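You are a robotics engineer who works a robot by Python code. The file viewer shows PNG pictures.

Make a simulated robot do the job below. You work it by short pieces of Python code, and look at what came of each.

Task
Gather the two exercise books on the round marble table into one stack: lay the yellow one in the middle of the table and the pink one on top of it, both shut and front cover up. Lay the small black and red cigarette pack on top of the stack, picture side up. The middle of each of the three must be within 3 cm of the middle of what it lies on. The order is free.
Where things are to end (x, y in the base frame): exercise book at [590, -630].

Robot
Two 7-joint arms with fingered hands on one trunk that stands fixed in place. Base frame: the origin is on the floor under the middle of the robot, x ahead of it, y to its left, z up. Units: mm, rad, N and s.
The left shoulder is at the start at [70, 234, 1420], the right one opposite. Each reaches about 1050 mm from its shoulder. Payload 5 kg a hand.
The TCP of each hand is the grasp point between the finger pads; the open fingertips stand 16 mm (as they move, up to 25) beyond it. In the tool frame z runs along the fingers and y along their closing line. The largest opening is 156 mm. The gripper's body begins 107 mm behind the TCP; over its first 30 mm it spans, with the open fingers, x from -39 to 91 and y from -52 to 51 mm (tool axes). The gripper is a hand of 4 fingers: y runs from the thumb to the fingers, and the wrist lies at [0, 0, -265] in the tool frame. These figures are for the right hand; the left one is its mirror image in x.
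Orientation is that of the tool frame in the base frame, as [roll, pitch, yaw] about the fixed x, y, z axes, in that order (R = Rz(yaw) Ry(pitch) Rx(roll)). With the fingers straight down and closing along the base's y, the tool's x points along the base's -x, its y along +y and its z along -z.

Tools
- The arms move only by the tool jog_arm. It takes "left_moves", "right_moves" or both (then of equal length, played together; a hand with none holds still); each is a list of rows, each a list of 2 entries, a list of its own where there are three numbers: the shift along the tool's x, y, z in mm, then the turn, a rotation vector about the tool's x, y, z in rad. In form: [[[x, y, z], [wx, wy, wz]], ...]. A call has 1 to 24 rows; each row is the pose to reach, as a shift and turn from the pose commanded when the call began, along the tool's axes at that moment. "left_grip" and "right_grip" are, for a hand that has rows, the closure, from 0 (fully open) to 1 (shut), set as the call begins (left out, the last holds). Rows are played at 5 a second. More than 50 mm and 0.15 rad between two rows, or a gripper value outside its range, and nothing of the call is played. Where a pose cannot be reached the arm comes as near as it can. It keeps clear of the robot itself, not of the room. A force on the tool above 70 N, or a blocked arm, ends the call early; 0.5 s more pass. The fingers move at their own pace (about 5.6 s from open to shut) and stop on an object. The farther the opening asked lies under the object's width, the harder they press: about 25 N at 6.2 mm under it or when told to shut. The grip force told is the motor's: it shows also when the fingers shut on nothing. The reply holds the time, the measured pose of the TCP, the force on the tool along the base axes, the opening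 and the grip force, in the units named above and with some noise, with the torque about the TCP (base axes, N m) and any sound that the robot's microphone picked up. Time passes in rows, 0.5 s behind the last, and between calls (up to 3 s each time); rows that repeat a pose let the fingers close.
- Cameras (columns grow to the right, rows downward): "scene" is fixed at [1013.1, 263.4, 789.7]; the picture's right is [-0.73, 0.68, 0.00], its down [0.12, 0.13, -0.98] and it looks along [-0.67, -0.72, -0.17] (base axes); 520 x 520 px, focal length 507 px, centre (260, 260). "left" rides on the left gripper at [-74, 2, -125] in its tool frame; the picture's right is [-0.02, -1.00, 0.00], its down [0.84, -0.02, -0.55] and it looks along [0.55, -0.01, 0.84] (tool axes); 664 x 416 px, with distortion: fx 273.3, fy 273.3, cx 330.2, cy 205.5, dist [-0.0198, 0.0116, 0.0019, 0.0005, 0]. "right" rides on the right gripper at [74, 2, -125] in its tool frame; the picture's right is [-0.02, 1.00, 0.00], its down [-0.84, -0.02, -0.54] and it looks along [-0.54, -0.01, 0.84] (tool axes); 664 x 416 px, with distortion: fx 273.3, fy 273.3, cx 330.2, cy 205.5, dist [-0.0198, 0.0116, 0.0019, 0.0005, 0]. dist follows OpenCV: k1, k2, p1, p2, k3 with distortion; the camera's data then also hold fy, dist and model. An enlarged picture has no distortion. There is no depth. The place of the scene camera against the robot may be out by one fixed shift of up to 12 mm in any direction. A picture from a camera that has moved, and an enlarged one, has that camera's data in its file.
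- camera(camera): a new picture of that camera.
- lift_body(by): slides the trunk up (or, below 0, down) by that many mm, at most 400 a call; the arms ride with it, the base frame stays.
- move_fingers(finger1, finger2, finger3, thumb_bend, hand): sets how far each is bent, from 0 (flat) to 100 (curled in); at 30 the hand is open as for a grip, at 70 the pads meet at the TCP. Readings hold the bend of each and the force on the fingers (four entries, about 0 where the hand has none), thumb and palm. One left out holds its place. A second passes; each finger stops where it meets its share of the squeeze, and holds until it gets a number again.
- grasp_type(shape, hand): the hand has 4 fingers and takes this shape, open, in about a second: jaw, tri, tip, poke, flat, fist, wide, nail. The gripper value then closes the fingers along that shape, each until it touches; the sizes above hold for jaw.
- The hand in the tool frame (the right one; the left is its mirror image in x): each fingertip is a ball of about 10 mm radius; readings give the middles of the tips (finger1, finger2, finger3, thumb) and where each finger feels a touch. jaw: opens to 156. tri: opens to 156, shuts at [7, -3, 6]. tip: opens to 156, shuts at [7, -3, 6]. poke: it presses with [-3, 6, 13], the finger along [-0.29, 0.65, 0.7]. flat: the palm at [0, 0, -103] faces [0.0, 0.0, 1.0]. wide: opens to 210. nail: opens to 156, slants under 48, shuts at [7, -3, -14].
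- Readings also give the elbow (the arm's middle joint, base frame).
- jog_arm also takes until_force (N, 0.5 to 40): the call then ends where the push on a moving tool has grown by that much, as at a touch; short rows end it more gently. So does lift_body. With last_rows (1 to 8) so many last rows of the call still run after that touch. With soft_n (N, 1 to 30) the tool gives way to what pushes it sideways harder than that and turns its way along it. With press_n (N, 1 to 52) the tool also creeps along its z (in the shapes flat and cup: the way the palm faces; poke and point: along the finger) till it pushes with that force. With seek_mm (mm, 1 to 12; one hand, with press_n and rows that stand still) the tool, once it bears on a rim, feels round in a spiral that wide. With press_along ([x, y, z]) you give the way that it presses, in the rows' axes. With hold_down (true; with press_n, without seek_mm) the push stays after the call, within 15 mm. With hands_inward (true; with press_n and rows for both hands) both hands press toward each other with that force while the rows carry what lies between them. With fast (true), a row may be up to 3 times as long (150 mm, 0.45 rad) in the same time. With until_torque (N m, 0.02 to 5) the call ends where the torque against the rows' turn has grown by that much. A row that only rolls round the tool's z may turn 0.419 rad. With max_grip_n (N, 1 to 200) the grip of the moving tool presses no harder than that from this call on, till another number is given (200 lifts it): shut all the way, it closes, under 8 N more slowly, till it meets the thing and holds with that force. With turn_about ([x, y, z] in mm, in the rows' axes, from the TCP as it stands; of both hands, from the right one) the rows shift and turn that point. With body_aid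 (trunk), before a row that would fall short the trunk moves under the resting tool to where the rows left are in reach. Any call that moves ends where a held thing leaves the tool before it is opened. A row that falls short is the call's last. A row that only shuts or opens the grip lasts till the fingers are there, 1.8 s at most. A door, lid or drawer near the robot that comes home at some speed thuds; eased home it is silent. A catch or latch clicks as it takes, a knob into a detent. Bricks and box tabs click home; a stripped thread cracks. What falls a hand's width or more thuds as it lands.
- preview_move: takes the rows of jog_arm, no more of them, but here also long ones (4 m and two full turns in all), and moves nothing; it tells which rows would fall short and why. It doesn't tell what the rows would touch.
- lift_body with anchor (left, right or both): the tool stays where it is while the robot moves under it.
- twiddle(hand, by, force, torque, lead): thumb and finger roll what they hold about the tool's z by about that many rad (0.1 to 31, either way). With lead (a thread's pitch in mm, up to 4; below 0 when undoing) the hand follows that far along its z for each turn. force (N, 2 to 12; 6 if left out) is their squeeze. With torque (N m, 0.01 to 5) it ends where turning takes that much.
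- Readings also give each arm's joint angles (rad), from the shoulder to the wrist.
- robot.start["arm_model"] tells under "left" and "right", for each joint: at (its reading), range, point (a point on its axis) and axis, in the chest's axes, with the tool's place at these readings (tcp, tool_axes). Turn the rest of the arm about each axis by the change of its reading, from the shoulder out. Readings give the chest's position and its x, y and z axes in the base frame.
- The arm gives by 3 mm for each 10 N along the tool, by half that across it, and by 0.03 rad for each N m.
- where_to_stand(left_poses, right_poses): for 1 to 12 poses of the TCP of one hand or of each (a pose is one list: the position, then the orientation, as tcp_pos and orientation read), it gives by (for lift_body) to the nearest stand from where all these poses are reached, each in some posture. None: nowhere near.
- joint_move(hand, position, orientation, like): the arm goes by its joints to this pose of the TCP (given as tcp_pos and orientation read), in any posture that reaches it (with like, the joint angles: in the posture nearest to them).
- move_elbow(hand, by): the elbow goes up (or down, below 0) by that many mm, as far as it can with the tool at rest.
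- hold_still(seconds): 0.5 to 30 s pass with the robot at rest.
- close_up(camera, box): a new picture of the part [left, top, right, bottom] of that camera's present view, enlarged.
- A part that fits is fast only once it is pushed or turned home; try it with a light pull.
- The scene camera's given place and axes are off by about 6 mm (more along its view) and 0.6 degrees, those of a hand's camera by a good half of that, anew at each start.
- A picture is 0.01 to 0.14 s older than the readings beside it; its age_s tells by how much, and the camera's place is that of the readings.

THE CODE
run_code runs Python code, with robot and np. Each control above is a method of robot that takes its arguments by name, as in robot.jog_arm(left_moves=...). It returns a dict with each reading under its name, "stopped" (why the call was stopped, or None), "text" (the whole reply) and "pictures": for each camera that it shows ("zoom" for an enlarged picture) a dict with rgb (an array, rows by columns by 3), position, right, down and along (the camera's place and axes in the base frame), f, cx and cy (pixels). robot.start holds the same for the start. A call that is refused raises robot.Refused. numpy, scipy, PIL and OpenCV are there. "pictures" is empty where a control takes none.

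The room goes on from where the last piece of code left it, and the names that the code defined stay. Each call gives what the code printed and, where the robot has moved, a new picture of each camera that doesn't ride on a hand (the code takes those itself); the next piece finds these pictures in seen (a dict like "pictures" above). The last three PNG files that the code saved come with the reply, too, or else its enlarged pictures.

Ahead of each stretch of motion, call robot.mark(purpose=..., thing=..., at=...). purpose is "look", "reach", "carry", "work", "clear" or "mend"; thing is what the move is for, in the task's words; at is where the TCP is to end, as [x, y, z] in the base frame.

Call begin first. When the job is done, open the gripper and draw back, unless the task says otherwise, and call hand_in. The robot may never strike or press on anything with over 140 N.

Request:
begin()

```text
The code runs in /workdir/runs/start0.
time: 0.0
left_tcp_pos: [369.9, -23.0, 692.5]
left_orientation: [-3.141, 0.0, -3.141]
left_ft_force: [0.1, -0.2, -0.3]
left_torque: [-0.01, -0.02, 0.02]
left_width: 156.0
left_grip_force: 0.1
left_shape: jaw
left_bend: [30.0, 30.0, 30.0, 30.0]
left_finger forces: [0.0, 0.0, 0.0, 0.1, 0.1, 0.0]
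left_fingertips: [[-21.4, 88.0, 5.5], [21.6, 87.6, 7.1], [22.5, -87.3, 6.1], [-22.5, -88.2, 5.3]]
left_joint angles: [-0.239, -0.089, -0.653, 1.497, -0.22, -1.365, 2.243]
left_elbow: [12.7, 182.3, 1076.0]
right_tcp_pos: [441.7, -522.5, 786.0]
right_orientation: [3.14, 0.001, 3.141]
right_ft_force: [-0.3, 0.7, 0.3]
right_torque: [0.02, 0.02, -0.01]
right_width: 155.7
right_grip_force: 0.2
right_shape: jaw
right_bend: [30.0, 30.0, 30.0, 30.0]
right_finger forces: [0.0, 0.1, 0.0, 0.0, 0.1, 0.0]
right_fingertips: [[22.0, 87.3, 6.1], [-22.3, 87.1, 6.4], [-21.6, -86.9, 5.9], [21.9, -87.1, 6.3]]
right_joint angles: [-0.295, 1.007, -0.206, 1.719, 0.906, -1.194, -1.318]
right_elbow: [44.5, -527.7, 1223.6]
trunk travel left (down, up): [-806.0, 134.0]
chest position: [0.3, 0.3, 1420.9]
chest axes: [[1.0, 0.0002, -0.0001], [-0.0002, 1.0, 0.0002], [0.0001, -0.0002, 1.0]]
at 0 s; pictures: scene
```

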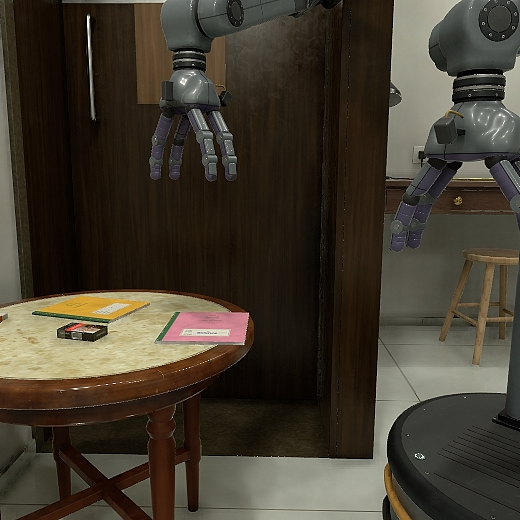

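```python
from PIL import Image
print(robot.start.keys())
def save(p,name):
    Image.fromarray(p['rgb']).save(name)
def info(p):
    print({k:v for k,v in p.items() if k!='rgb'})
r=robot.camera(camera='right'); R0=r['pictures']['right']; save(R0,'r0.png'); info(R0)
r=robot.camera(camera='left'); L0=r['pictures']['left']; save(L0,'l0.png'); info(L0)
r=robot.close_up(camera='scene',box=[0,220,270,490]); S0=r['pictures']['zoom']; save(S0,'s0.png'); info(S0)
info(robot.start['pictures']['scene'])
print(robot.start['arm_model'])
```

```text
dict_keys(['stopped', 'text', 'time', 'left_tcp_pos', 'left_orientation', 'left_ft_force', 'left_torque', 'left_width', 'left_grip_force', 'left_shape', 'left_bend', 'left_finger forces', 'left_fingertips', 'left_joint angles', 'left_elbow', 'right_tcp_pos', 'right_orientation', 'right_ft_force', 'right_torque', 'right_width', 'right_grip_force', 'right_shape', 'right_bend', 'right_finger forces', 'right_fingertips', 'right_joint angles', 'right_elbow', 'trunk travel left (down, up)', 'chest position', 'chest axes', 'pictures', 'arm_model'])
{'position': array([ 367.8, -520.4,  911.3]), 'right': array([ 2.340e-02,  9.997e-01, -6.000e-04]), 'down': array([ 0.8388, -0.0194,  0.5442]), 'along': array([ 0.544 , -0.0132, -0.8391]), 'f': 273.3, 'cx': 330.2, 'cy': 205.5, 'fy': 273.3, 'dist': array([-0.0198,  0.0116,  0.0019,  0.0005,  0.    ]), 'model': 'radial', 'age_s': 0.135}
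{'position': array([442.9, -22. , 817.4]), 'right': array([ 0.0225, -0.9997, -0.0023]), 'down': array([-0.8379, -0.0201,  0.5455]), 'along': array([-0.5454, -0.0103, -0.8381]), 'f': 273.3, 'cx': 330.2, 'cy': 205.5, 'fy': 273.3, 'dist': array([-0.0198,  0.0116,  0.0019,  0.0005,  0.    ]), 'model': 'radial', 'age_s': 0.138}
{'position': array([1013.1,  263.4,  789.7]), 'right': array([-0.7307,  0.6827,  0.    ]), 'down': array([ 0.1192,  0.1276, -0.9846]), 'along': array([-0.6722, -0.7195, -0.1746]), 'f': 976.5, 'cx': 500.7, 'cy': 77.0, 'age_s': 0.14}
{'position': array([1013.1,  263.4,  789.7]), 'right': array([-0.7307,  0.6827,  0.    ]), 'down': array([ 0.1192,  0.1276, -0.9846]), 'along': array([-0.6722, -0.7195, -0.1746]), 'f': 507.0, 'cx': 260.0, 'cy': 260.0, 'age_s': 0.14}
{'left': {'at': [-0.23928, -0.08971, -0.65223, 1.49819, -0.21921, -1.36467, 2.24275], 'range': [[-1.15192, 2.96706], [-0.40143, 2.56563], [-2.56563, 2.56563], [0.03491, 2.51327], [-2.86234, 2.86234], [-2.00713, 2.00713], [-3.00197, 3.00197]], 'point': [[69.9, 157.3, 0.0], [69.9, 233.9, 0.0], [45.0, 224.5, -102.0], [12.8, 182.5, -344.4], [106.7, 98.6, -403.5], [369.0, -23.4, -462.5], [369.0, -23.4, -517.5]], 'axis': [[0.0, -1.0, 0.0002], [0.9715, -0.0001, -0.2369], [0.2359, 0.0898, 0.9676], [-0.5728, -0.7915, 0.2131], [-0.7658, 0.6095, 0.2052], [-0.6226, -0.7825, 0.0003], [0.0005, 0.0, 1.0]], 'slides': [False, False, False, False, False, False, False], 'tcp': [368.9, -23.4, -727.1], 'tool_axes': [[-1.0, 0.0002, 0.0005], [0.0002, 1.0, 0.0], [-0.0005, 0.0, -1.0]]}, 'right': {'at': [-0.29426, 1.00705, -0.2063, 1.71985, 0.90635, -1.19346, -1.3172], 'range': [[-1.15192, 2.96706], [-0.40143, 2.56563], [-2.56563, 2.56563], [0.03491, 2.51327], [-2.86234, 2.86234], [-2.00713, 2.00713], [-3.00197, 3.00197]],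 'point': [[69.9, -156.7, 0.1], [69.9, -233.3, 0.1], [53.6, -322.4, -53.8], [44.6, -526.7, -194.3], [165.5, -522.0, -262.9], [441.2, -520.5, -368.7], [441.2, -520.6, -423.7]], 'axis': [[0.0, -1.0, 0.0002], [-0.9571, 0.0001, 0.2899], [-0.1549, -0.8453, -0.5113], [0.4359, -0.5229, 0.7325], [0.8997, 0.2338, -0.3686], [0.2519, -0.9678, 0.0011], [0.0001, -0.0012, -1.0]], 'slides': [False, False, False, False, False, False, False], 'tcp': [441.2, -520.8, -633.4], 'tool_axes': [[-1.0, -0.001, -0.0001], [-0.001, 1.0, -0.0012], [0.0001, -0.0012, -1.0]]}}
at 0 s; pictures: r0.png, l0.png, s0.png
```

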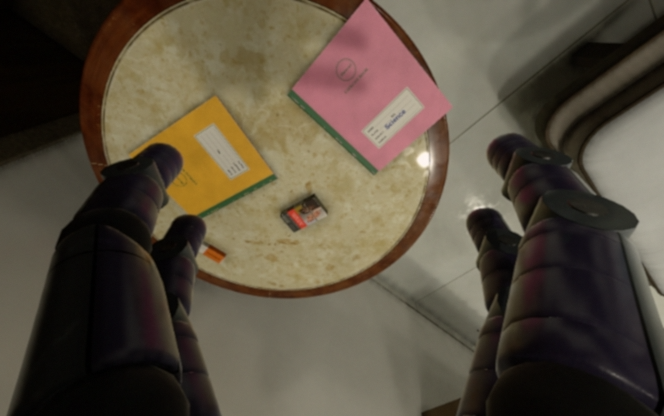

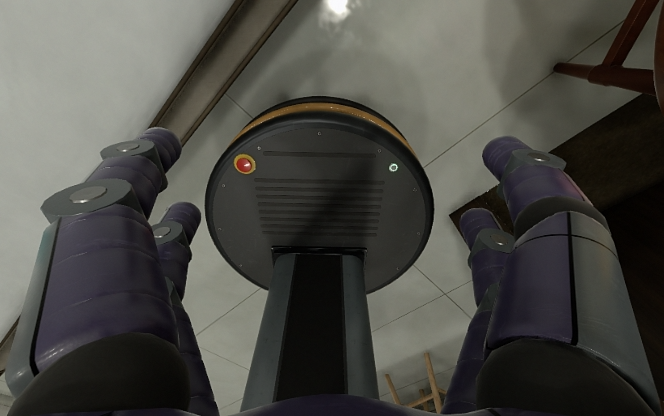

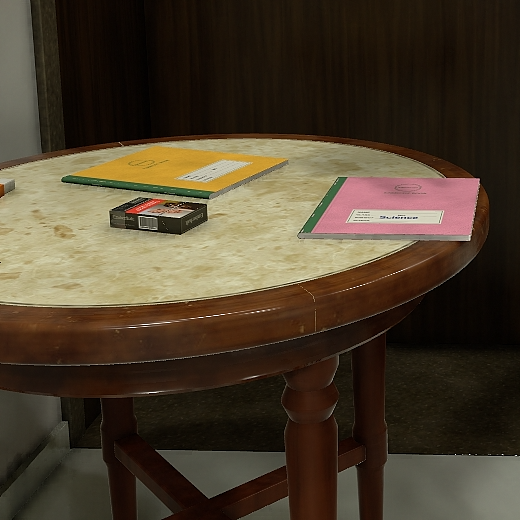

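```python
def cu(cam,box,name):
    r=robot.close_up(camera=cam,box=box); p=r['pictures']['zoom']; save(p,name); return p
Za=cu('right',[270,0,470,200],'za.png'); info(Za); print(Za['rgb'].shape)
Zb=cu('right',[110,70,310,270],'zb.png'); info(Zb)
Zc=cu('right',[60,0,476,330],'zc.png'); info(Zc);print(Zc['rgb'].shape)
```

```text
{'position': array([ 367.8, -520.4,  911.3]), 'right': array([ 2.340e-02,  9.997e-01, -6.000e-04]), 'down': array([ 0.8388, -0.0194,  0.5442]), 'along': array([ 0.544 , -0.0132, -0.8391]), 'f': 559.8, 'cx': 249.7, 'cy': 426.2, 'age_s': 0.135}
(415, 664, 3)
{'position': array([ 367.8, -520.4,  911.3]), 'right': array([ 2.340e-02,  9.997e-01, -6.000e-04]), 'down': array([ 0.8388, -0.0194,  0.5442]), 'along': array([ 0.544 , -0.0132, -0.8391]), 'f': 560.9, 'cx': 581.3, 'cy': 282.2, 'age_s': 0.135}
{'position': array([ 367.8, -520.4,  911.3]), 'right': array([ 2.340e-02,  9.997e-01, -6.000e-04]), 'down': array([ 0.8388, -0.0194,  0.5442]), 'along': array([ 0.544 , -0.0132, -0.8391]), 'f': 340.5, 'cx': 410.2, 'cy': 259.4, 'age_s': 0.135}
(415, 664, 3)
at 0 s; pictures: za.png, zb.png, zc.png
```

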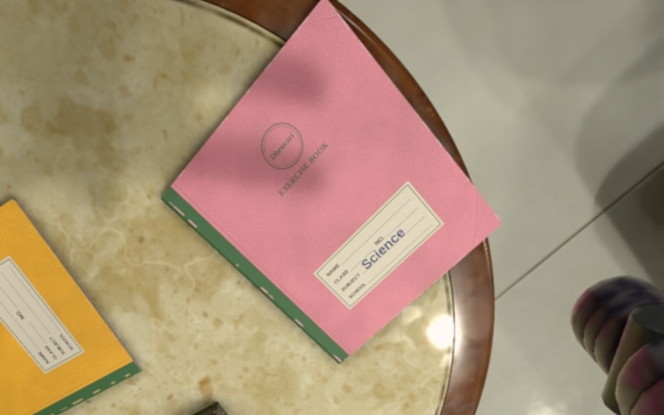

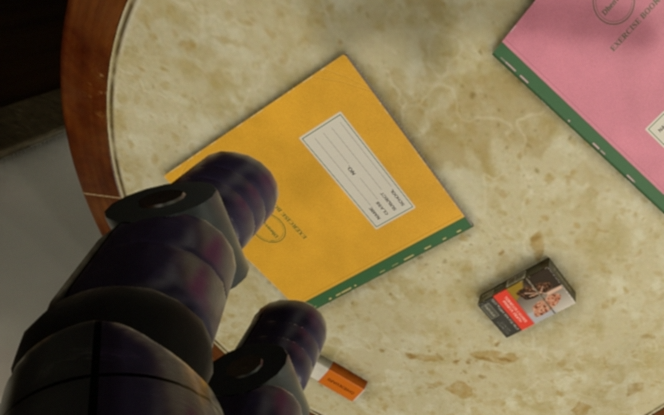

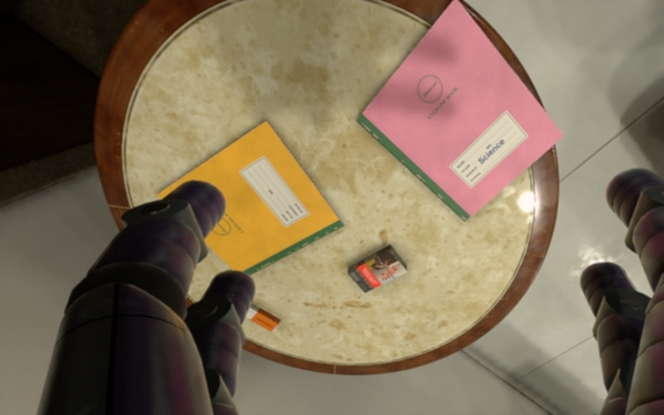

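```python
Sa=cu('scene',[145,270,265,390],'sa.png'); info(Sa)
Sb=cu('scene',[25,250,155,380],'sb.png'); info(Sb)
Sc=cu('scene',[40,290,125,375],'sc.png'); info(Sc)
```

```text
{'position': array([1013.1,  263.4,  789.7]), 'right': array([-0.7307,  0.6827,  0.    ]), 'down': array([ 0.1192,  0.1276, -0.9846]), 'along': array([-0.6722, -0.7195, -0.1746]), 'f': 2197.1, 'cx': 498.3, 'cy': -43.3, 'age_s': 0.14}
{'position': array([1013.1,  263.4,  789.7]), 'right': array([-0.7307,  0.6827,  0.    ]), 'down': array([ 0.1192,  0.1276, -0.9846]), 'along': array([-0.6722, -0.7195, -0.1746]), 'f': 2028.1, 'cx': 940.0, 'cy': 40.0, 'age_s': 0.14}
{'position': array([1013.1,  263.4,  789.7]), 'right': array([-0.7307,  0.6827,  0.    ]), 'down': array([ 0.1192,  0.1276, -0.9846]), 'along': array([-0.6722, -0.7195, -0.1746]), 'f': 3101.8, 'cx': 1345.9, 'cy': -183.5, 'age_s': 0.14}
at 0 s; pictures: sa.png, sb.png, sc.png
```

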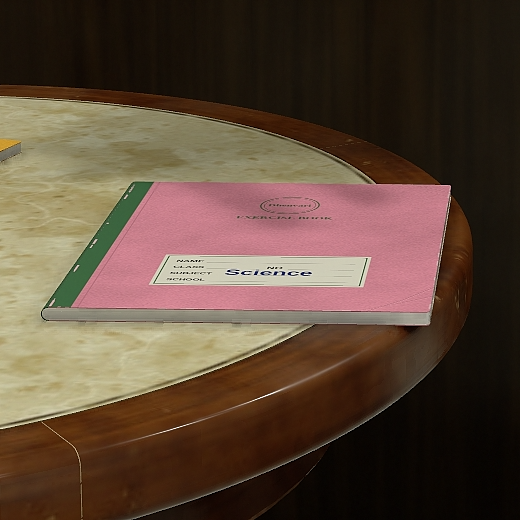

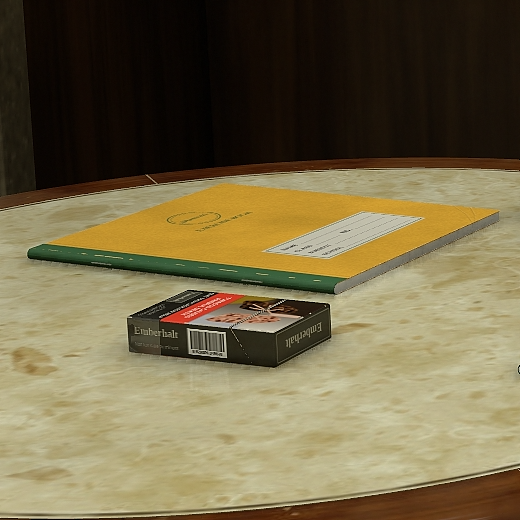

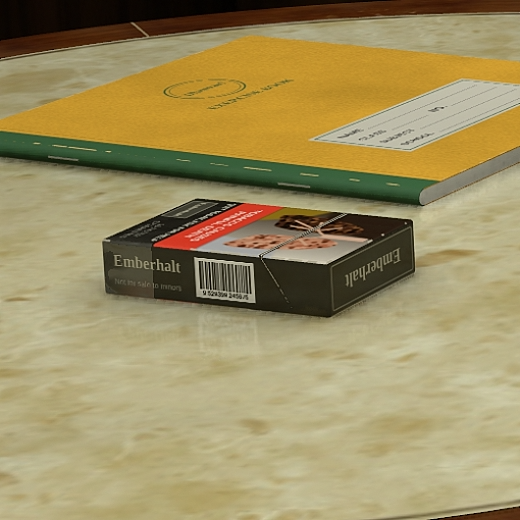

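```python
import cv2
def ray(p,u,v):
    if 'dist' in p:
        K=np.array([[p['f'],0,p['cx']],[0,p.get('fy',p['f']),p['cy']],[0,0,1]])
        x,y=cv2.undistortPoints(np.array([[[u,v]]],float),K,np.array(p['dist'],float))[0,0]
    else:
        x=(u-p['cx'])/p['f']; y=(v-p['cy'])/p['f']
    d=np.array(p['along'])+x*np.array(p['right'])+y*np.array(p['down'])
    return np.array(p['position'],float),d/np.linalg.norm(d)
def tri(*obs):
    A=np.zeros((3,3));b=np.zeros(3);rs=[]
    for p,u,v in obs:
        o,d=ray(p,u,v);M=np.eye(3)-np.outer(d,d);A+=M;b+=M@o;rs.append((o,M))
    X=np.linalg.solve(A,b)
    return X,[np.linalg.norm(M@(X-o)) for o,M in rs]
def onz(p,u,v,z):
    o,d=ray(p,u,v);return o+d*(z-o[2])/d[2]
def proj(p,X):
    d=np.array(X,float)-p['position'];c=np.array([d@p['right'],d@p['down'],d@p['along']])
    if 'dist' in p:
        K=np.array([[p['f'],0,p['cx']],[0,p.get('fy',p['f']),p['cy']],[0,0,1]])
        return cv2.projectPoints(c[None,None],np.zeros(3),np.zeros(3),K,np.array(p['dist'],float))[0][0,0]
    return np.array([p['cx']+p['f']*c[0]/c[2],p['cy']+p['f']*c[1]/c[2]])
np.set_printoptions(precision=2,suppress=True)
print('pink')
for a,b in [((163,192),(134,182)),((327,-3),(451,186)),((501,222),(431,313)),((341,363),(44,308))]:
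    print(tri((Za,*a),(Sa,*b)))
print('yellow')
for a,b in [((343,53),(499,210)),((471,224),(335,281))]:
    print(tri((Zb,*a),(Sb,*b)))
print('pack')
for a,b in [((548,258),(413,220)),((576,301),(331,263)),((507,337),(103,240)),((479,298),(196,200))]:
    print(tri((Zb,*a),(Sc,*b)))
Zd=cu('right',[270,180,340,250],'zd.png'); info(Zd)
Sd=cu('scene',[0,280,85,365],'sd.png')
Se=cu('scene',[180,300,265,385],'se.png')
```

```text
pink
(array([ 446.39, -586.25,  501.07]), [np.float64(7.004150920103155), np.float64(7.0041509201029815)])
(array([ 341.49, -479.07,  503.32]), [np.float64(6.239601374463794), np.float64(6.23960137446385)])
(array([ 469.14, -349.96,  503.78]), [np.float64(5.019336610592136), np.float64(5.019336610592266)])
(array([ 578.12, -454.39,  503.23]), [np.float64(5.498480443162623), np.float64(5.4984804431626495)])
yellow
(array([ 446.59, -690.89,  500.44]), [np.float64(5.771248043651392), np.float64(5.771248043651266)])
(array([ 579.89, -618.82,  502.62]), [np.float64(5.856898021993707), np.float64(5.8568980219935)])
pack
(array([ 610.51, -557.88,  511.08]), [np.float64(7.732540019530564), np.float64(7.732540019530796)])
(array([ 649.89, -534.09,  513.63]), [np.float64(4.7400705335993205), np.float64(4.74007053359955)])
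(array([ 688.65, -597.74,  513.38]), [np.float64(4.772399571350413), np.float64(4.772399571350417)])
(array([ 649.72, -620.12,  510.77]), [np.float64(7.414854504090818), np.float64(7.414854504090874)])
{'position': array([ 367.8, -520.4,  911.3]), 'right': array([ 0.02,  1.  , -0.  ]), 'down': array([ 0.84, -0.02,  0.54]), 'along': array([ 0.54, -0.01, -0.84]), 'f': 1617.5, 'cx': 481.5, 'cy': 151.5, 'age_s': 0.135}
at 0 s; pictures: zd.png, sd.png, se.png
```

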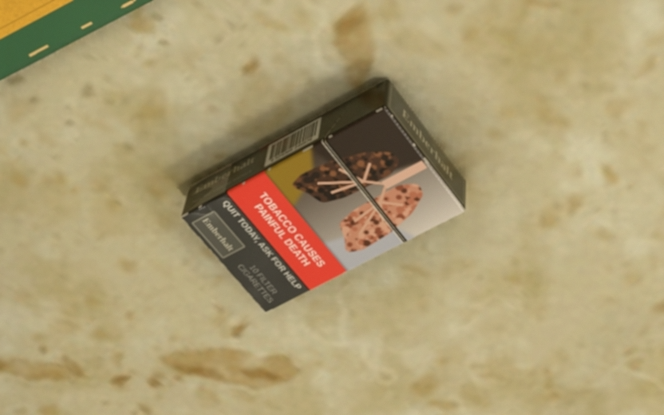

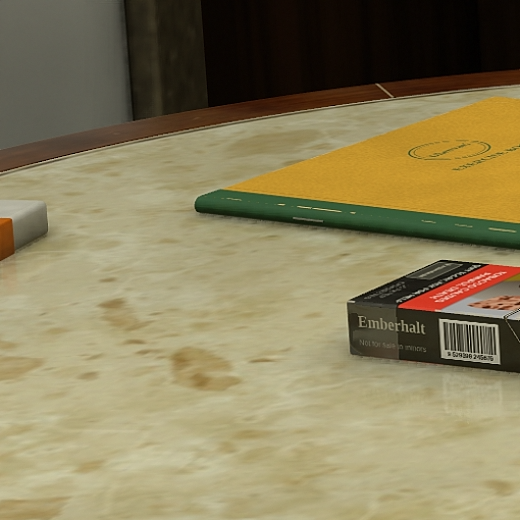

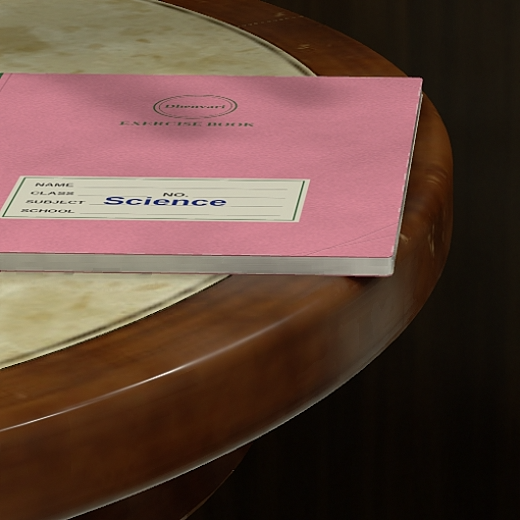

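```python
from scipy.spatial.transform import Rotation as Rot
def projN(p,X):
    d=X-p['position'];c=np.stack([d@p['right'],d@p['down'],d@p['along']],-1)
    x=c[...,0]/c[...,2];y=c[...,1]/c[...,2]
    if 'dist' in p:
        k1,k2,p1,p2,k3=p['dist'];r2=x*x+y*y;s=1+k1*r2+k2*r2*r2
        x,y=x*s+2*p1*x*y+p2*(r2+2*x*x),y*s+p1*(r2+2*y*y)+2*p2*x*y
    u=p['cx']+p['f']*x;v=p['cy']+p.get('fy',p['f'])*y
    u=np.where(c[...,2]>0,u,-1e4)
    return u,v
def ortho(p,z,x0=260,x1=920,y0=-960,y1=-300,s=1.5,name=None,grid=50):
    xs=np.arange(x0,x1,1/s);ys=np.arange(y1,y0,-1/s)
    X,Y=np.meshgrid(xs,ys);P=np.stack([X,Y,np.full_like(X,z)],-1)
    u,v=projN(p,P)
    im=cv2.remap(p['rgb'],u.astype(np.float32),v.astype(np.float32),cv2.INTER_CUBIC)
    raw=im.copy()
    if grid:
        ov=im.copy()
        for gx in range(int(np.ceil(x0/grid)*grid),x1,grid):
            cv2.line(ov,(int((gx-x0)*s),0),(int((gx-x0)*s),im.shape[0]),(0,255,255),1);cv2.putText(im,str(gx),(int((gx-x0)*s)+2,12),0,0.4,(255,255,255),1)
        for gy in range(int(np.ceil(y0/grid)*grid),y1,grid):
            cv2.line(ov,(0,int((y1-gy)*s)),(im.shape[1],int((y1-gy)*s)),(0,255,255),1);cv2.putText(im,str(gy),(2,int((y1-gy)*s)-2),0,0.4,(255,255,255),1)
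        im=cv2.addWeighted(im,0.75,ov,0.25,0)
    if name: Image.fromarray(im).save(name)
    return raw
ortho(R0,497,name='o.png')
def Rth(th,tilt=0):
    t=np.radians(th);y=np.array([np.cos(t),np.sin(t),0]);z=np.array([0,0,-1.]);x=np.cross(y,z)
    return np.stack([x,y,z],1)@Rot.from_rotvec([np.radians(tilt),0,0]).as_matrix()
def pose(p,th,tilt=0): return list(map(float,p))+list(map(float,Rot.from_matrix(Rth(th,tilt)).as_euler('xyz')))
P=[pose([649,-577,512],32),pose([649,-577,600],32),pose([459,-467,520],45),pose([557,-736,510],28),pose([590,-630,510],-44.6),pose([445,-453,510],-44.6),pose([590,-630,650],-44.6)]
print(robot.where_to_stand(right_poses=P)['text'])
print(tri((L0,393,168),(robot.start['pictures']['scene'],420,456)))
```

```text
by: -600.0
(array([ 182.04, -172.81,  252.31]), [np.float64(4.328562565103877), np.float64(4.328562565103918)])
at 0 s; pictures: scene, o.png
```

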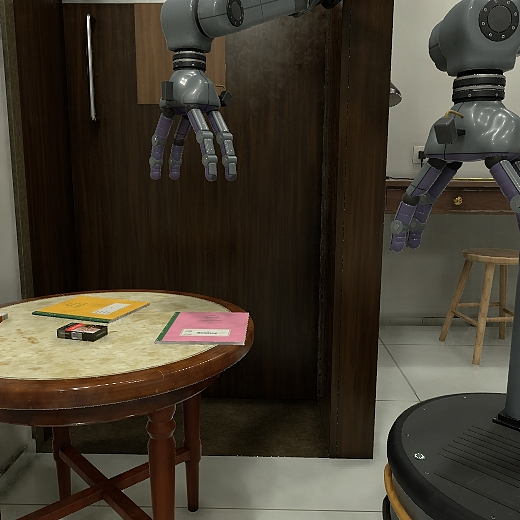

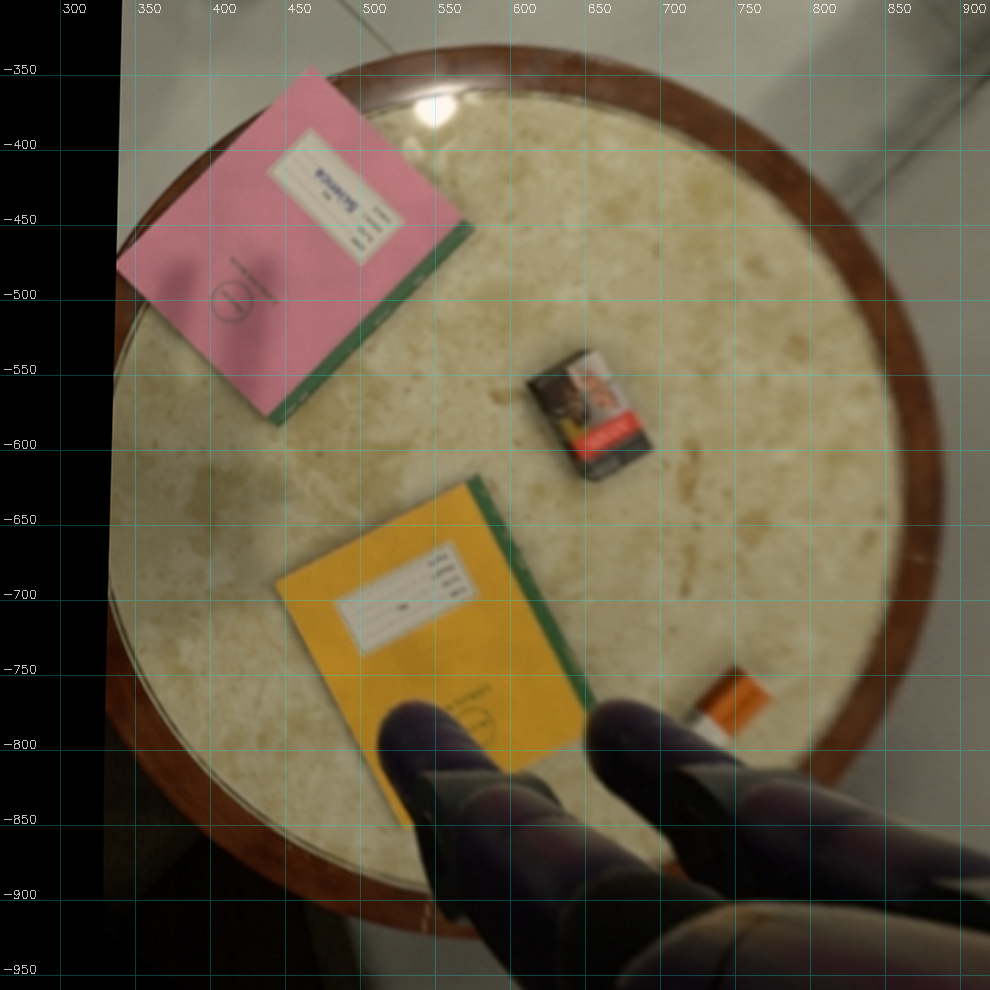

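```python
for p in P: print(np.round(p,2), robot.where_to_stand(right_poses=[p])['text'])
AM=robot.start['arm_model']['right']
def fk(q,AM=AM):
    pts=[np.array(p,float) for p in AM['point']];ax=[np.array(a,float) for a in AM['axis']]
    tcp=np.array(AM['tcp'],float);R=np.array(AM['tool_axes'],float).T
    for i in range(7):
        Q=Rot.from_rotvec(ax[i]/np.linalg.norm(ax[i])*(q[i]-AM['at'][i])).as_matrix()
        for j in range(i+1,7):
            pts[j]=pts[i]+Q@(pts[j]-pts[i]);ax[j]=Q@ax[j]
        tcp=pts[i]+Q@(tcp-pts[i]);R=Q@R
    return tcp,R,pts
for e in [0.035,0.2,0.3,0.4,0.5,0.7,0.9,1.2,1.7,2.2,2.5]:
    q=list(AM['at']);q[3]=e;t,R,pts=fk(q);print(e,np.linalg.norm(pts[5]-pts[1]))
for sz in [1020,970,920,870,820]:
    print(sz,[round(float(np.linalg.norm(np.array(p[:3])+[0,0,265]-np.array([70,-233,sz])))) for p in P])
print(robot.where_to_stand(left_poses=[[370,-23,692,np.pi,0,np.pi]],right_poses=P)['text'])
```

```text
[ 649.   -577.    512.      3.14    0.      2.13] by: -600.0
[ 649.   -577.    600.      3.14    0.      2.13] by: -500.0
[ 459.   -467.    520.      3.14    0.      2.36] by: -200.0
[ 557.   -736.    510.      3.14    0.      2.06] by: -600.0
[ 590.   -630.    510.      3.14    0.      0.79] by: -600.0
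[ 445.   -453.    510.      3.14    0.      0.79] by: -200.0
[ 590.   -630.    650.      3.14    0.      0.79] by: -500.0
0.035 778.7370343367057
0.2 784.3864111948225
0.3 785.2479478547104
0.4 784.1719369449465
0.5 781.1611718296172
0.7 769.3716697349032
0.9 750.0020502501991
1.2 707.1985448379248
1.7 601.9382537041868
2.2 460.7284232634766
2.5 363.0213635359746
1020 [716, 691, 511, 742, 699, 499, 663]
970 [701, 682, 490, 727, 683, 476, 657]
920 [688, 676, 474, 715, 670, 458, 654]
870 [680, 673, 462, 707, 661, 445, 656]
820 [675, 675, 455, 702, 656, 437, 661]
by: -600.0
at 0 s; pictures: scene
```

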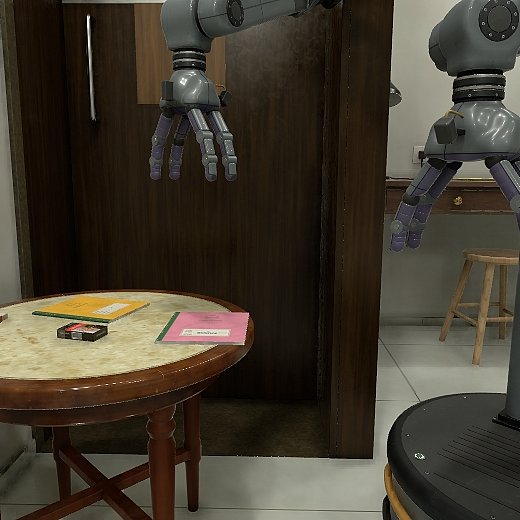

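```python
Ze=cu('right',[440,0,664,300],'ze.png')
Le=cu('left',[0,0,340,260],'le.png')
ortho(L0,0,x0=-600,x1=700,y0=-600,y1=1000,s=0.5,name='ol.png',grid=200);
```

```text
at 0 s; pictures: ze.png, le.png, ol.png
```

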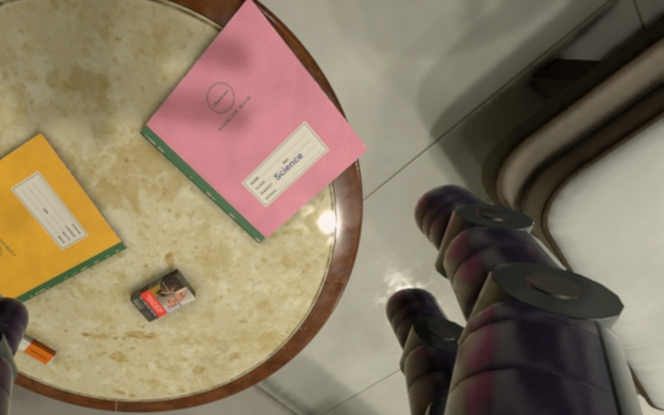

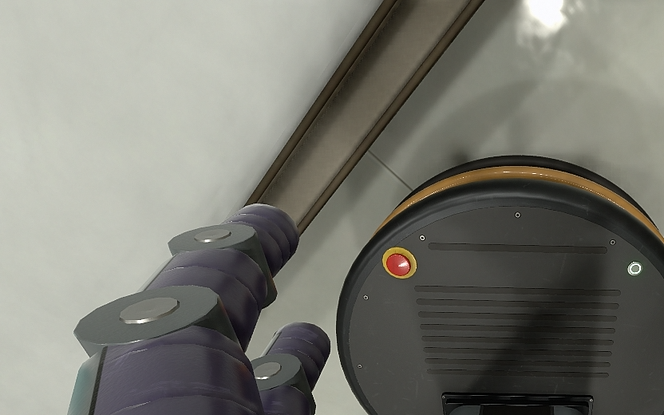

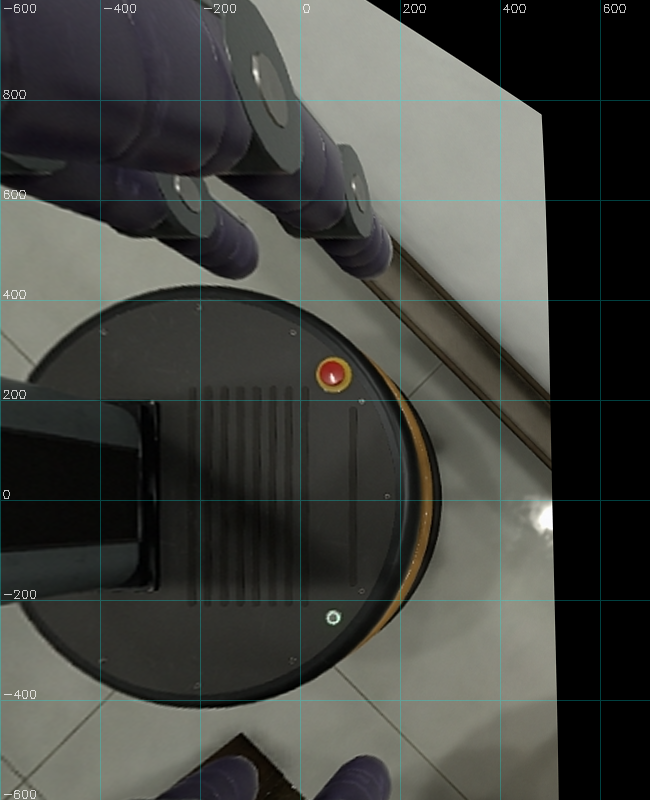

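```python
def show(r,left=False):
    ks=['time','stopped','right_tcp_pos','right_orientation','right_ft_force','right_torque','right_width','right_grip_force','right_shape','right_bend','right_finger forces','right_fingertips','right_joint angles','right_elbow','chest position']
    if left: ks+=['left_tcp_pos','left_joint angles','left_elbow','left_ft_force']
    for k in ks: print(k,r.get(k))
    for k in r:
        if k not in robot.start and k not in ks: print('*',k,r[k])
robot.mark(purpose='reach',thing='cigarette pack',at=[649,-577,525])
r=robot.lift_body(by=-120); show(r,True)
if not r['stopped']:
    r=robot.lift_body(by=-310,anchor='both'); show(r,True)
r=robot.camera(camera='right'); R1=r['pictures']['right']; save(R1,'r1.png'); print(r['text'])
```

```text
time 2.0
stopped None
right_tcp_pos [441.3, -521.8, 666.8]
right_orientation [-3.141, 0.001, 3.141]
right_ft_force [0.8, 0.2, 0.5]
right_torque [-0.04, 0.0, 0.03]
right_width 155.7
right_grip_force 0.0
right_shape jaw
right_bend [30.0, 30.0, 30.0, 30.0]
right_finger forces [0.0, 0.0, 0.0, 0.0, 0.0, 0.1]
right_fingertips [[22.0, 87.3, 6.1], [-22.3, 87.1, 6.4], [-21.6, -86.9, 5.9], [21.9, -87.1, 6.3]]
right_joint angles [-0.295, 1.007, -0.204, 1.721, 0.908, -1.196, -1.318]
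right_elbow [46.8, -527.0, 1106.3]
chest position [-0.6, -0.3, 1299.9]
left_tcp_pos [368.7, -23.9, 572.0]
left_joint angles [-0.241, -0.089, -0.653, 1.499, -0.22, -1.365, 2.243]
left_elbow [11.5, 178.5, 955.0]
left_ft_force [-0.5, 0.8, 0.4]
time 3.7
stopped the arm was blocked (no touch is felt); the commanded pose is now the measured one
right_tcp_pos [441.7, -521.8, 666.9]
right_orientation [-3.14, 0.005, 3.14]
right_ft_force [0.1, 0.0, 0.2]
right_torque [-0.01, 0.01, -0.03]
right_width 155.7
right_grip_force 0.1
right_shape jaw
right_bend [30.0, 30.0, 30.0, 30.0]
right_finger forces [0.1, 0.0, 0.1, 0.0, 0.1, 0.0]
right_fingertips [[22.0, 87.3, 6.1], [-22.3, 87.1, 6.4], [-21.6, -86.9, 5.9], [21.9, -87.1, 6.3]]
right_joint angles [-0.403, 1.086, -0.073, 1.847, 0.967, -1.244, -1.278]
right_elbow [33.9, -542.7, 1083.8]
chest position [0.7, -0.3, 1247.5]
left_tcp_pos [368.8, -24.2, 575.4]
left_joint angles [-0.278, -0.094, -0.66, 1.648, -0.243, -1.485, 2.218]
left_elbow [1.9, 180.8, 905.2]
left_ft_force [0.1, -0.1, 0.3]
* left hand out of reach, approached as far as the arm can row 1
* the right forearm leant on something, up to 27 N 
* stops so far 1
taken
at 4 s; pictures: scene, r1.png
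```

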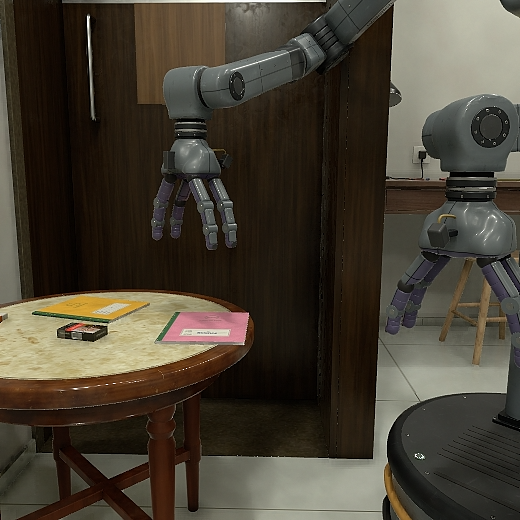

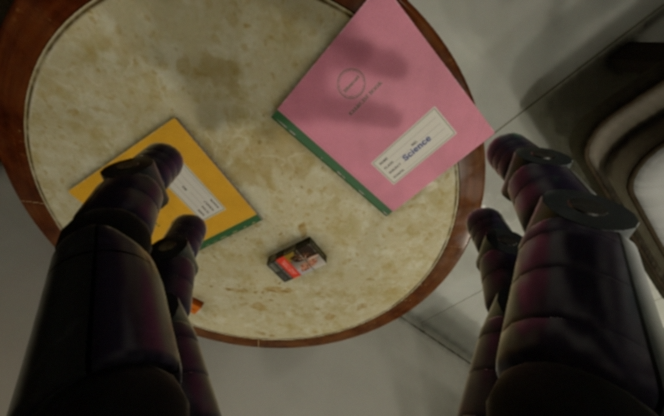

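```python
SC=seen['scene']
for uv in [(373,458),(335,457),(320,425),(200,427),(37,455),(100,428),(0,490)]: print(uv,onz(SC,*uv,0))
r=robot.camera(camera='left'); L1=r['pictures']['left']; save(L1,'l1.png'); print(r.keys())
Sf=cu('scene',[260,0,420,160],'sf.png')
Sg=cu('scene',[270,350,420,500],'sg.png')
for n in ['sf.png','sg.png']:
    a=np.array(Image.open(n)).astype(float)/255; Image.fromarray((a**0.55*255).astype(np.uint8)).save(n)
```

```text
(373, 458) [-100.59 -467.53    0.  ]
(335, 457) [ -27.18 -542.96    0.  ]
(320, 425) [-135.29 -689.25    0.  ]
(200, 427) [ 148.14 -936.8     0.  ]
(37, 455) [  577.84 -1122.06     0.  ]
(100, 428) [  379.1  -1144.06     0.  ]
(0, 490) [  703.7  -1022.61     0.  ]
dict_keys(['stopped', 'text', 'taken', 'pictures'])
at 4 s; pictures: l1.png, sf.png, sg.png
```

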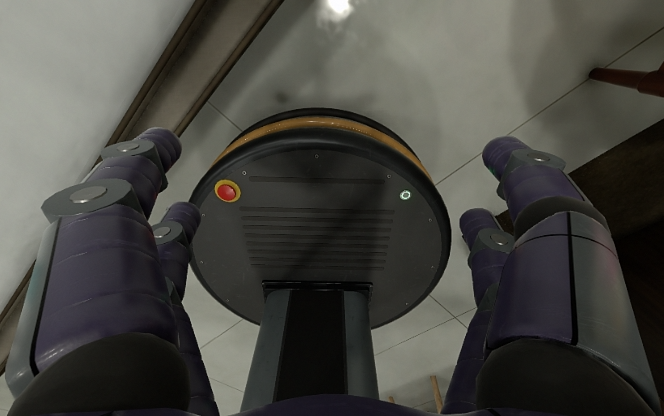

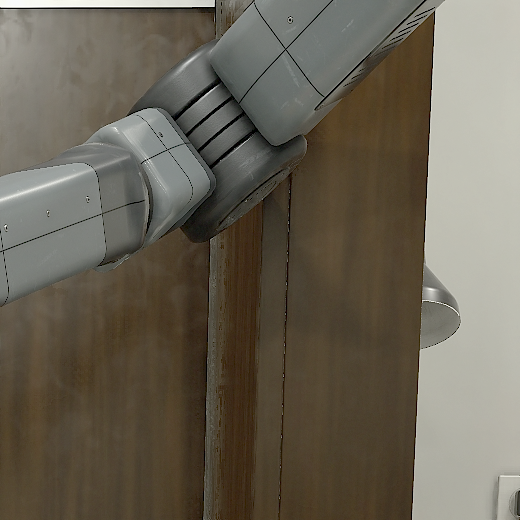

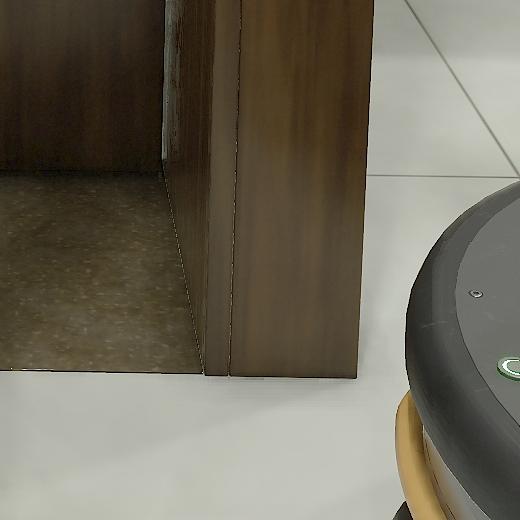

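```python
def jac(q):
    t,R,pts=fk(q);J=np.zeros((6,7))
    for i in range(7):
        q2=np.array(q,float);q2[i]+=1e-5;t2,R2,_=fk(q2)
        J[:3,i]=(t2-t)/1e-5/1000;J[3:,i]=Rot.from_matrix(R2@R.T).as_rotvec()/1e-5
    return J
def ik(q,p,R,cz):
    q=np.array(q,float)
    for k in range(20):
        t,Rq,pts=fk(q);e=np.r_[(np.array(p)-[0,0,cz]-t)/1000,Rot.from_matrix(R@Rq.T).as_rotvec()]
        if np.linalg.norm(e)<1e-5:break
        J=jac(q);q+=J.T@np.linalg.solve(J@J.T+1e-5*np.eye(6),e)
    return q,fk(q)[2][3]+[0,0,cz]
q=[-0.295, 1.007, -0.204, 1.721, 0.908, -1.196, -1.318]
for cz in np.linspace(1300,1247.5,5): q,e=ik(q,[441.5,-521.8,666.8],Rth(90),cz)
print(q,e)
q=np.array([-0.403, 1.086, -0.073, 1.847, 0.967, -1.244, -1.278])
way=[([441.7,-521.8,667],90,1247),([649,-577,667],32,1247),([649,-577,667],32,1100),([649,-577,525],32,1030),([649,-577,570],32,1030),([459,-467,570],45,1030),([459,-467,530],45,1030),([557,-736,515],28,1030),([590,-630,515],-44.6,1030),([440,-448,515],-44.6,1030),([590,-630,515],-44.6,1030)]
for a,b in zip(way[:-1],way[1:]):
    es=[]
    for s in np.linspace(0,1,11)[1:]:
        q,e=ik(q,np.array(a[0])*(1-s)+np.array(b[0])*s,Rth(a[1]*(1-s)+b[1]*s),a[2]*(1-s)+b[2]*s);es.append(round(e[0]+e[1]))
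    print(b,q,e,es)
Zf=cu('right',[255,220,340,295],'zf.png');info(Zf)
Zg=cu('right',[260,0,510,225],'zg.png');info(Zg)
Zh=cu('right',[55,100,275,260],'zh.png');info(Zh)
```

```text
[-0.4   1.09 -0.07  1.84  0.98 -1.25 -1.28] [  35.78 -543.34 1082.6 ]
([649, -577, 667], 32, 1247) [ 0.57  0.66 -0.41  0.93  0.77 -1.41 -0.68] [ 249.13 -438.83 1023.15] [-486, -462, -435, -407, -376, -343, -309, -272, -233, -190]
([649, -577, 667], 32, 1100) [ 0.55  0.79 -0.29  1.26  0.83 -1.7  -0.58] [ 228.99 -476.42  899.85] [-200, -208, -216, -223, -229, -234, -238, -242, -245, -247]
([649, -577, 525], 32, 1030) [ 0.53  0.74 -0.34  1.14  0.8  -1.56 -0.62] [ 232.52 -461.67  815.81] [-246, -245, -244, -242, -240, -238, -236, -234, -232, -229]
([649, -577, 570], 32, 1030) [ 0.54  0.77 -0.31  1.22  0.82 -1.65 -0.59] [ 229.15 -471.54  824.2 ] [-231, -232, -234, -235, -237, -238, -239, -240, -241, -242]
([459, -467, 570], 45, 1030) [-0.33  0.88  0.14  2.09  0.88 -1.68 -0.48] [  28.25 -506.93  811.23] [-274, -303, -331, -357, -381, -404, -425, -444, -462, -479]
([459, -467, 530], 45, 1030) [-0.33  0.86  0.07  2.03  0.83 -1.6  -0.49] [  27.45 -501.86  805.18] [-478, -478, -478, -477, -477, -477, -476, -476, -475, -474]
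([557, -736, 515], 28, 1030) [ 0.45  0.9  -0.21  0.95  0.9  -1.47 -0.84] [ 196.83 -503.25  841.61] [-468, -461, -452, -442, -429, -414, -395, -372, -343, -306]
([590, -630, 515], -44.6, 1030) [ 0.35  0.69 -0.03  1.2   0.65 -1.62  0.57] [ 194.36 -455.64  785.98] [-307, -305, -303, -300, -296, -291, -285, -278, -270, -261]
([440, -448, 515], -44.6, 1030) [-0.29  0.5   0.15  2.04  0.53 -1.76  0.88] [  13.44 -405.35  727.23] [-282, -300, -316, -330, -342, -354, -364, -374, -383, -392]
([590, -630, 515], -44.6, 1030) [ 0.35  0.69 -0.03  1.21  0.66 -1.61  0.57] [ 193.62 -457.25  787.09] [-383, -374, -364, -354, -343, -331, -317, -302, -284, -264]
{'position': array([ 367.3, -521.4,  791.9]), 'right': array([ 0.02,  1.  , -0.  ]), 'down': array([ 0.84, -0.02,  0.55]), 'along': array([ 0.55, -0.02, -0.84]), 'f': 1510.4, 'cx': 513.3, 'cy': -80.3, 'age_s': 0.112}
{'position': array([ 367.3, -521.4,  791.9]), 'right': array([ 0.02,  1.  , -0.  ]), 'down': array([ 0.84, -0.02,  0.55]), 'along': array([ 0.55, -0.02, -0.84]), 'f': 498.2, 'cx': 231.2, 'cy': 379.4, 'age_s': 0.112}
{'position': array([ 367.3, -521.4,  791.9]), 'right': array([ 0.02,  1.  , -0.  ]), 'down': array([ 0.84, -0.02,  0.55]), 'along': array([ 0.55, -0.02, -0.84]), 'f': 701.1, 'cx': 759.4, 'cy': 274.8, 'age_s': 0.112}
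at 4 s; pictures: zf.png, zg.png, zh.png
```

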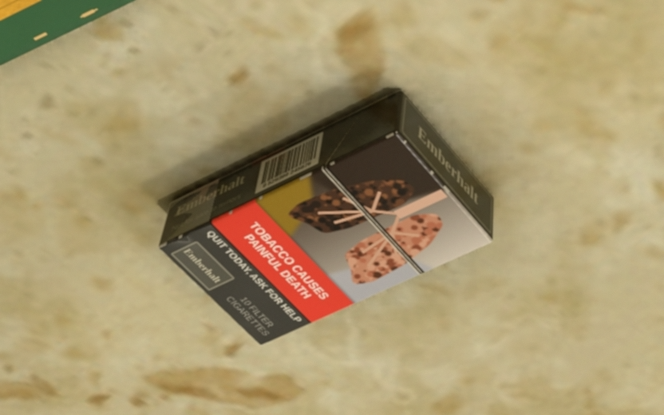

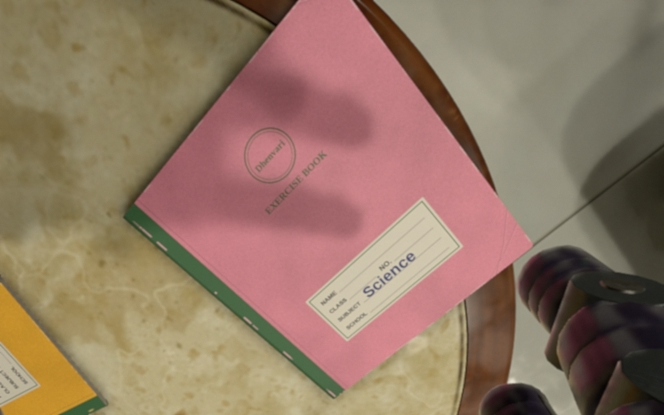

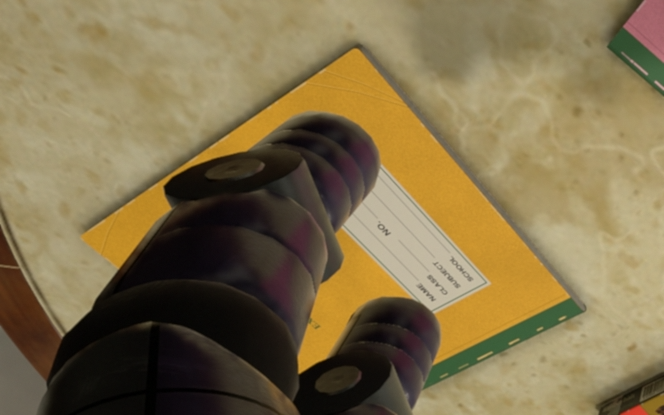

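```python
print('pack top')
for a,b in [((388,107),(398,130)),((465,209),(492,239)),((266,311),(261,344)),((182,217),(160,246))]:
    X,e=tri((Zd,*a),(Zf,*b));print(X,np.round(e,1),onz(Zf,*b,516),onz(Zd,*a,516))
print('pink')
for a,b in [((163,192),(125,216)),((501,222),(533,248)),((341,363),(335,398)),((408,181),(422,197)),((314,274),(306,302)),((349,309),(346,341)),((443,224),(463,246))]:
    X,e=tri((Za,*a),(Zg,*b));print(X,np.round(e,1),onz(Zg,*b,505),onz(Za,*a,505))
print('yellow')
for a,b in [((343,54),(356,47)),((471,224),(584,309)),((164,177),(81,236))]:
    X,e=tri((Zb,*a),(Zh,*b));print(X,np.round(e,1),onz(Zh,*b,505),onz(Zb,*a,505))
class St: pass
st=St(); st.p=np.array([441.6,-521.8,666.9]); st.R=Rot.from_euler('xyz',[-3.141,0.004,3.14]).as_matrix()
from scipy.interpolate import CubicSpline
def rel(p,R): return [list(map(float,st.R.T@(np.array(p,float)-st.p))),list(map(float,Rot.from_matrix(st.R.T@R).as_rotvec()))]
def path(p1,R1,n,ctrl=(),rs=(0,1),ease=0.7):
    """Bezier from the commanded pose through control points; turn spread over rs"""
    C=[st.p]+[np.array(c,float) for c in ctrl]+[np.array(p1,float)];out=[]
    w=Rot.from_matrix(st.R.T@R1).as_rotvec()
    E=lambda t:(1-ease)*t+ease*(3*t*t-2*t**3)
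    for i in range(1,n+1):
        t=i/n;s=E(t);Q=list(C)
        while len(Q)>1:Q=[a*(1-s)+b*s for a,b in zip(Q[:-1],Q[1:])]
        u=E(np.clip((t-rs[0])/(rs[1]-rs[0]),0,1))
        out.append((Q[0],st.R@Rot.from_rotvec(w*u).as_matrix()))
    return out
def meas(r): return np.array(r['right_tcp_pos'],float),Rot.from_euler('xyz',r['right_orientation']).as_matrix()
def tips(r):
    p,R=meas(r);return p+np.array(r['right_fingertips'])@R.T
def play(ps,**k):
    r=robot.jog_arm(right_moves=[rel(*a) for a in ps],**k)
    if r['stopped']: st.p,st.R=meas(r)
    else: st.p,st.R=np.array(ps[-1][0],float),ps[-1][1]
    st.r=r;show(r);print('cmd',st.p,'tips\n',tips(r));return r
def check(ps,r):
    q=np.array(r['right_joint angles']);es=[]
    for p,R in ps:
        q,e=ik(q,p,R,r['chest position'][2]);es.append(round(e[0]+e[1]))
    print('elbow',es,e,q);print(robot.preview_move(right_moves=[rel(*a) for a in ps])['text'])
ps=path([647,-577,660],Rth(32),10)
check(ps,{'right_joint angles':[-0.403, 1.086, -0.073, 1.847, 0.967, -1.244, -1.278],'chest position':[0,0,1247.5]})
```

```text
pack top
[ 608.99 -554.54  514.46] [1.4 1.4] [ 607.4  -555.76  516.  ] [ 608.29 -553.01  516.  ]
[ 644.42 -533.19  515.86] [1.2 1.2] [ 644.19 -534.36  516.  ] [ 644.39 -532.02  516.  ]
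[ 679.87 -595.79  517.92] [1.1 1.1] [ 681.77 -597.42  516.  ] [ 681.68 -595.05  516.  ]
[ 644.52 -617.62  516.65] [1.1 1.1] [ 644.79 -618.89  516.  ] [ 645.37 -616.74  516.  ]
pink
[ 433.24 -575.94  542.05] [0.2 0.2] [ 442.85 -584.23  505.  ] [ 439.96 -581.31  505.  ]
[ 465.37 -348.59  507.27] [1. 1.] [ 466.98 -347.72  505.  ] [ 465.09 -347.11  505.  ]
[ 573.95 -452.35  502.17] [1.1 1.1] [ 572.23 -454.02  505.  ] [ 572.21 -451.81  505.  ]
[ 440.31 -411.32  487.31] [0.5 0.5] [ 436.47 -417.99  505.  ] [ 436.88 -415.59  505.  ]
[ 502.32 -476.3   495.42] [1. 1.] [ 498.23 -478.66  505.  ] [ 498.95 -476.4   505.  ]
[ 528.88 -448.79  500.17] [1. 1.] [ 526.59 -450.91  505.  ] [ 526.6 -448.7  505. ]
[ 467.99 -384.33  495.23] [0.2 0.2] [ 464.81 -388.95  505.  ] [ 465.51 -387.43  505.  ]
yellow
[ 439.8  -682.35  512.55] [0.6 0.6] [ 441.24 -686.94  505.  ] [ 441.68 -685.19  505.  ]
[ 570.86 -614.2   508.95] [0.5 0.5] [ 573.5  -615.93  505.  ] [ 573.05 -614.68  505.  ]
[ 525.66 -844.92  506.62] [1.1 1.1] [ 525.57 -847.22  505.  ] [ 527.29 -845.76  505.  ]
elbow [-498, -479, -451, -417, -376, -332, -287, -245, -210, -188] [ 249.15 -437.07 1022.07] [ 0.57  0.66 -0.41  0.92  0.77 -1.39 -0.68]
every row is in reach
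right fingertips at the last pose, as now bent (base frame): [[709.0, -511.0, 654.0], [732.0, -548.0, 654.0], [585.0, -641.0, 654.0], [561.0, -603.0, 654.0]]
at 4 s; pictures: scene
```

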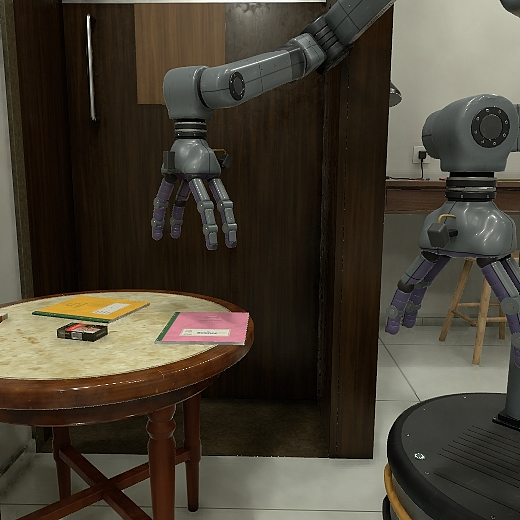

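```python
robot.mark(purpose='reach',thing='cigarette pack',at=[645,-576,526])
r=play(path([645,-576,660],Rth(30.5),11),right_grip=0.5)
r2=robot.camera(camera='right'); R2=r2['pictures']['right']; save(R2,'r2.png')
```

```text
time 6.3
stopped None
right_tcp_pos [644.7, -575.4, 660.3]
right_orientation [-3.141, 0.001, 2.106]
right_ft_force [-1.1, 0.8, 0.2]
right_torque [-0.01, -0.02, -0.01]
right_width 77.0
right_grip_force 0.1
right_shape jaw
right_bend [50.0, 50.0, 50.0, 50.0]
right_finger forces [0.0, 0.0, 0.0, 0.0, 0.1, 0.0]
right_fingertips [[22.2, 48.2, 7.0], [-22.1, 48.0, 6.4], [-22.4, -47.9, 6.2], [22.2, -47.9, 6.4]]
right_joint angles [0.548, 0.656, -0.396, 0.941, 0.764, -1.396, -0.649]
right_elbow [245.4, -437.8, 1020.9]
chest position [0.4, -0.1, 1247.4]
* right joints allow a turn about the tool's z of [4.014, -2.443]
* the right forearm leant on something, up to 4 N 
* stops so far 1
cmd [ 645. -576.  660.] tips
 [[ 674.84 -531.73  653.25]
 [ 697.26 -569.94  653.89]
 [ 614.92 -619.1   654.15]
 [ 592.18 -580.74  653.91]]
at 6 s; pictures: scene, r2.png
```

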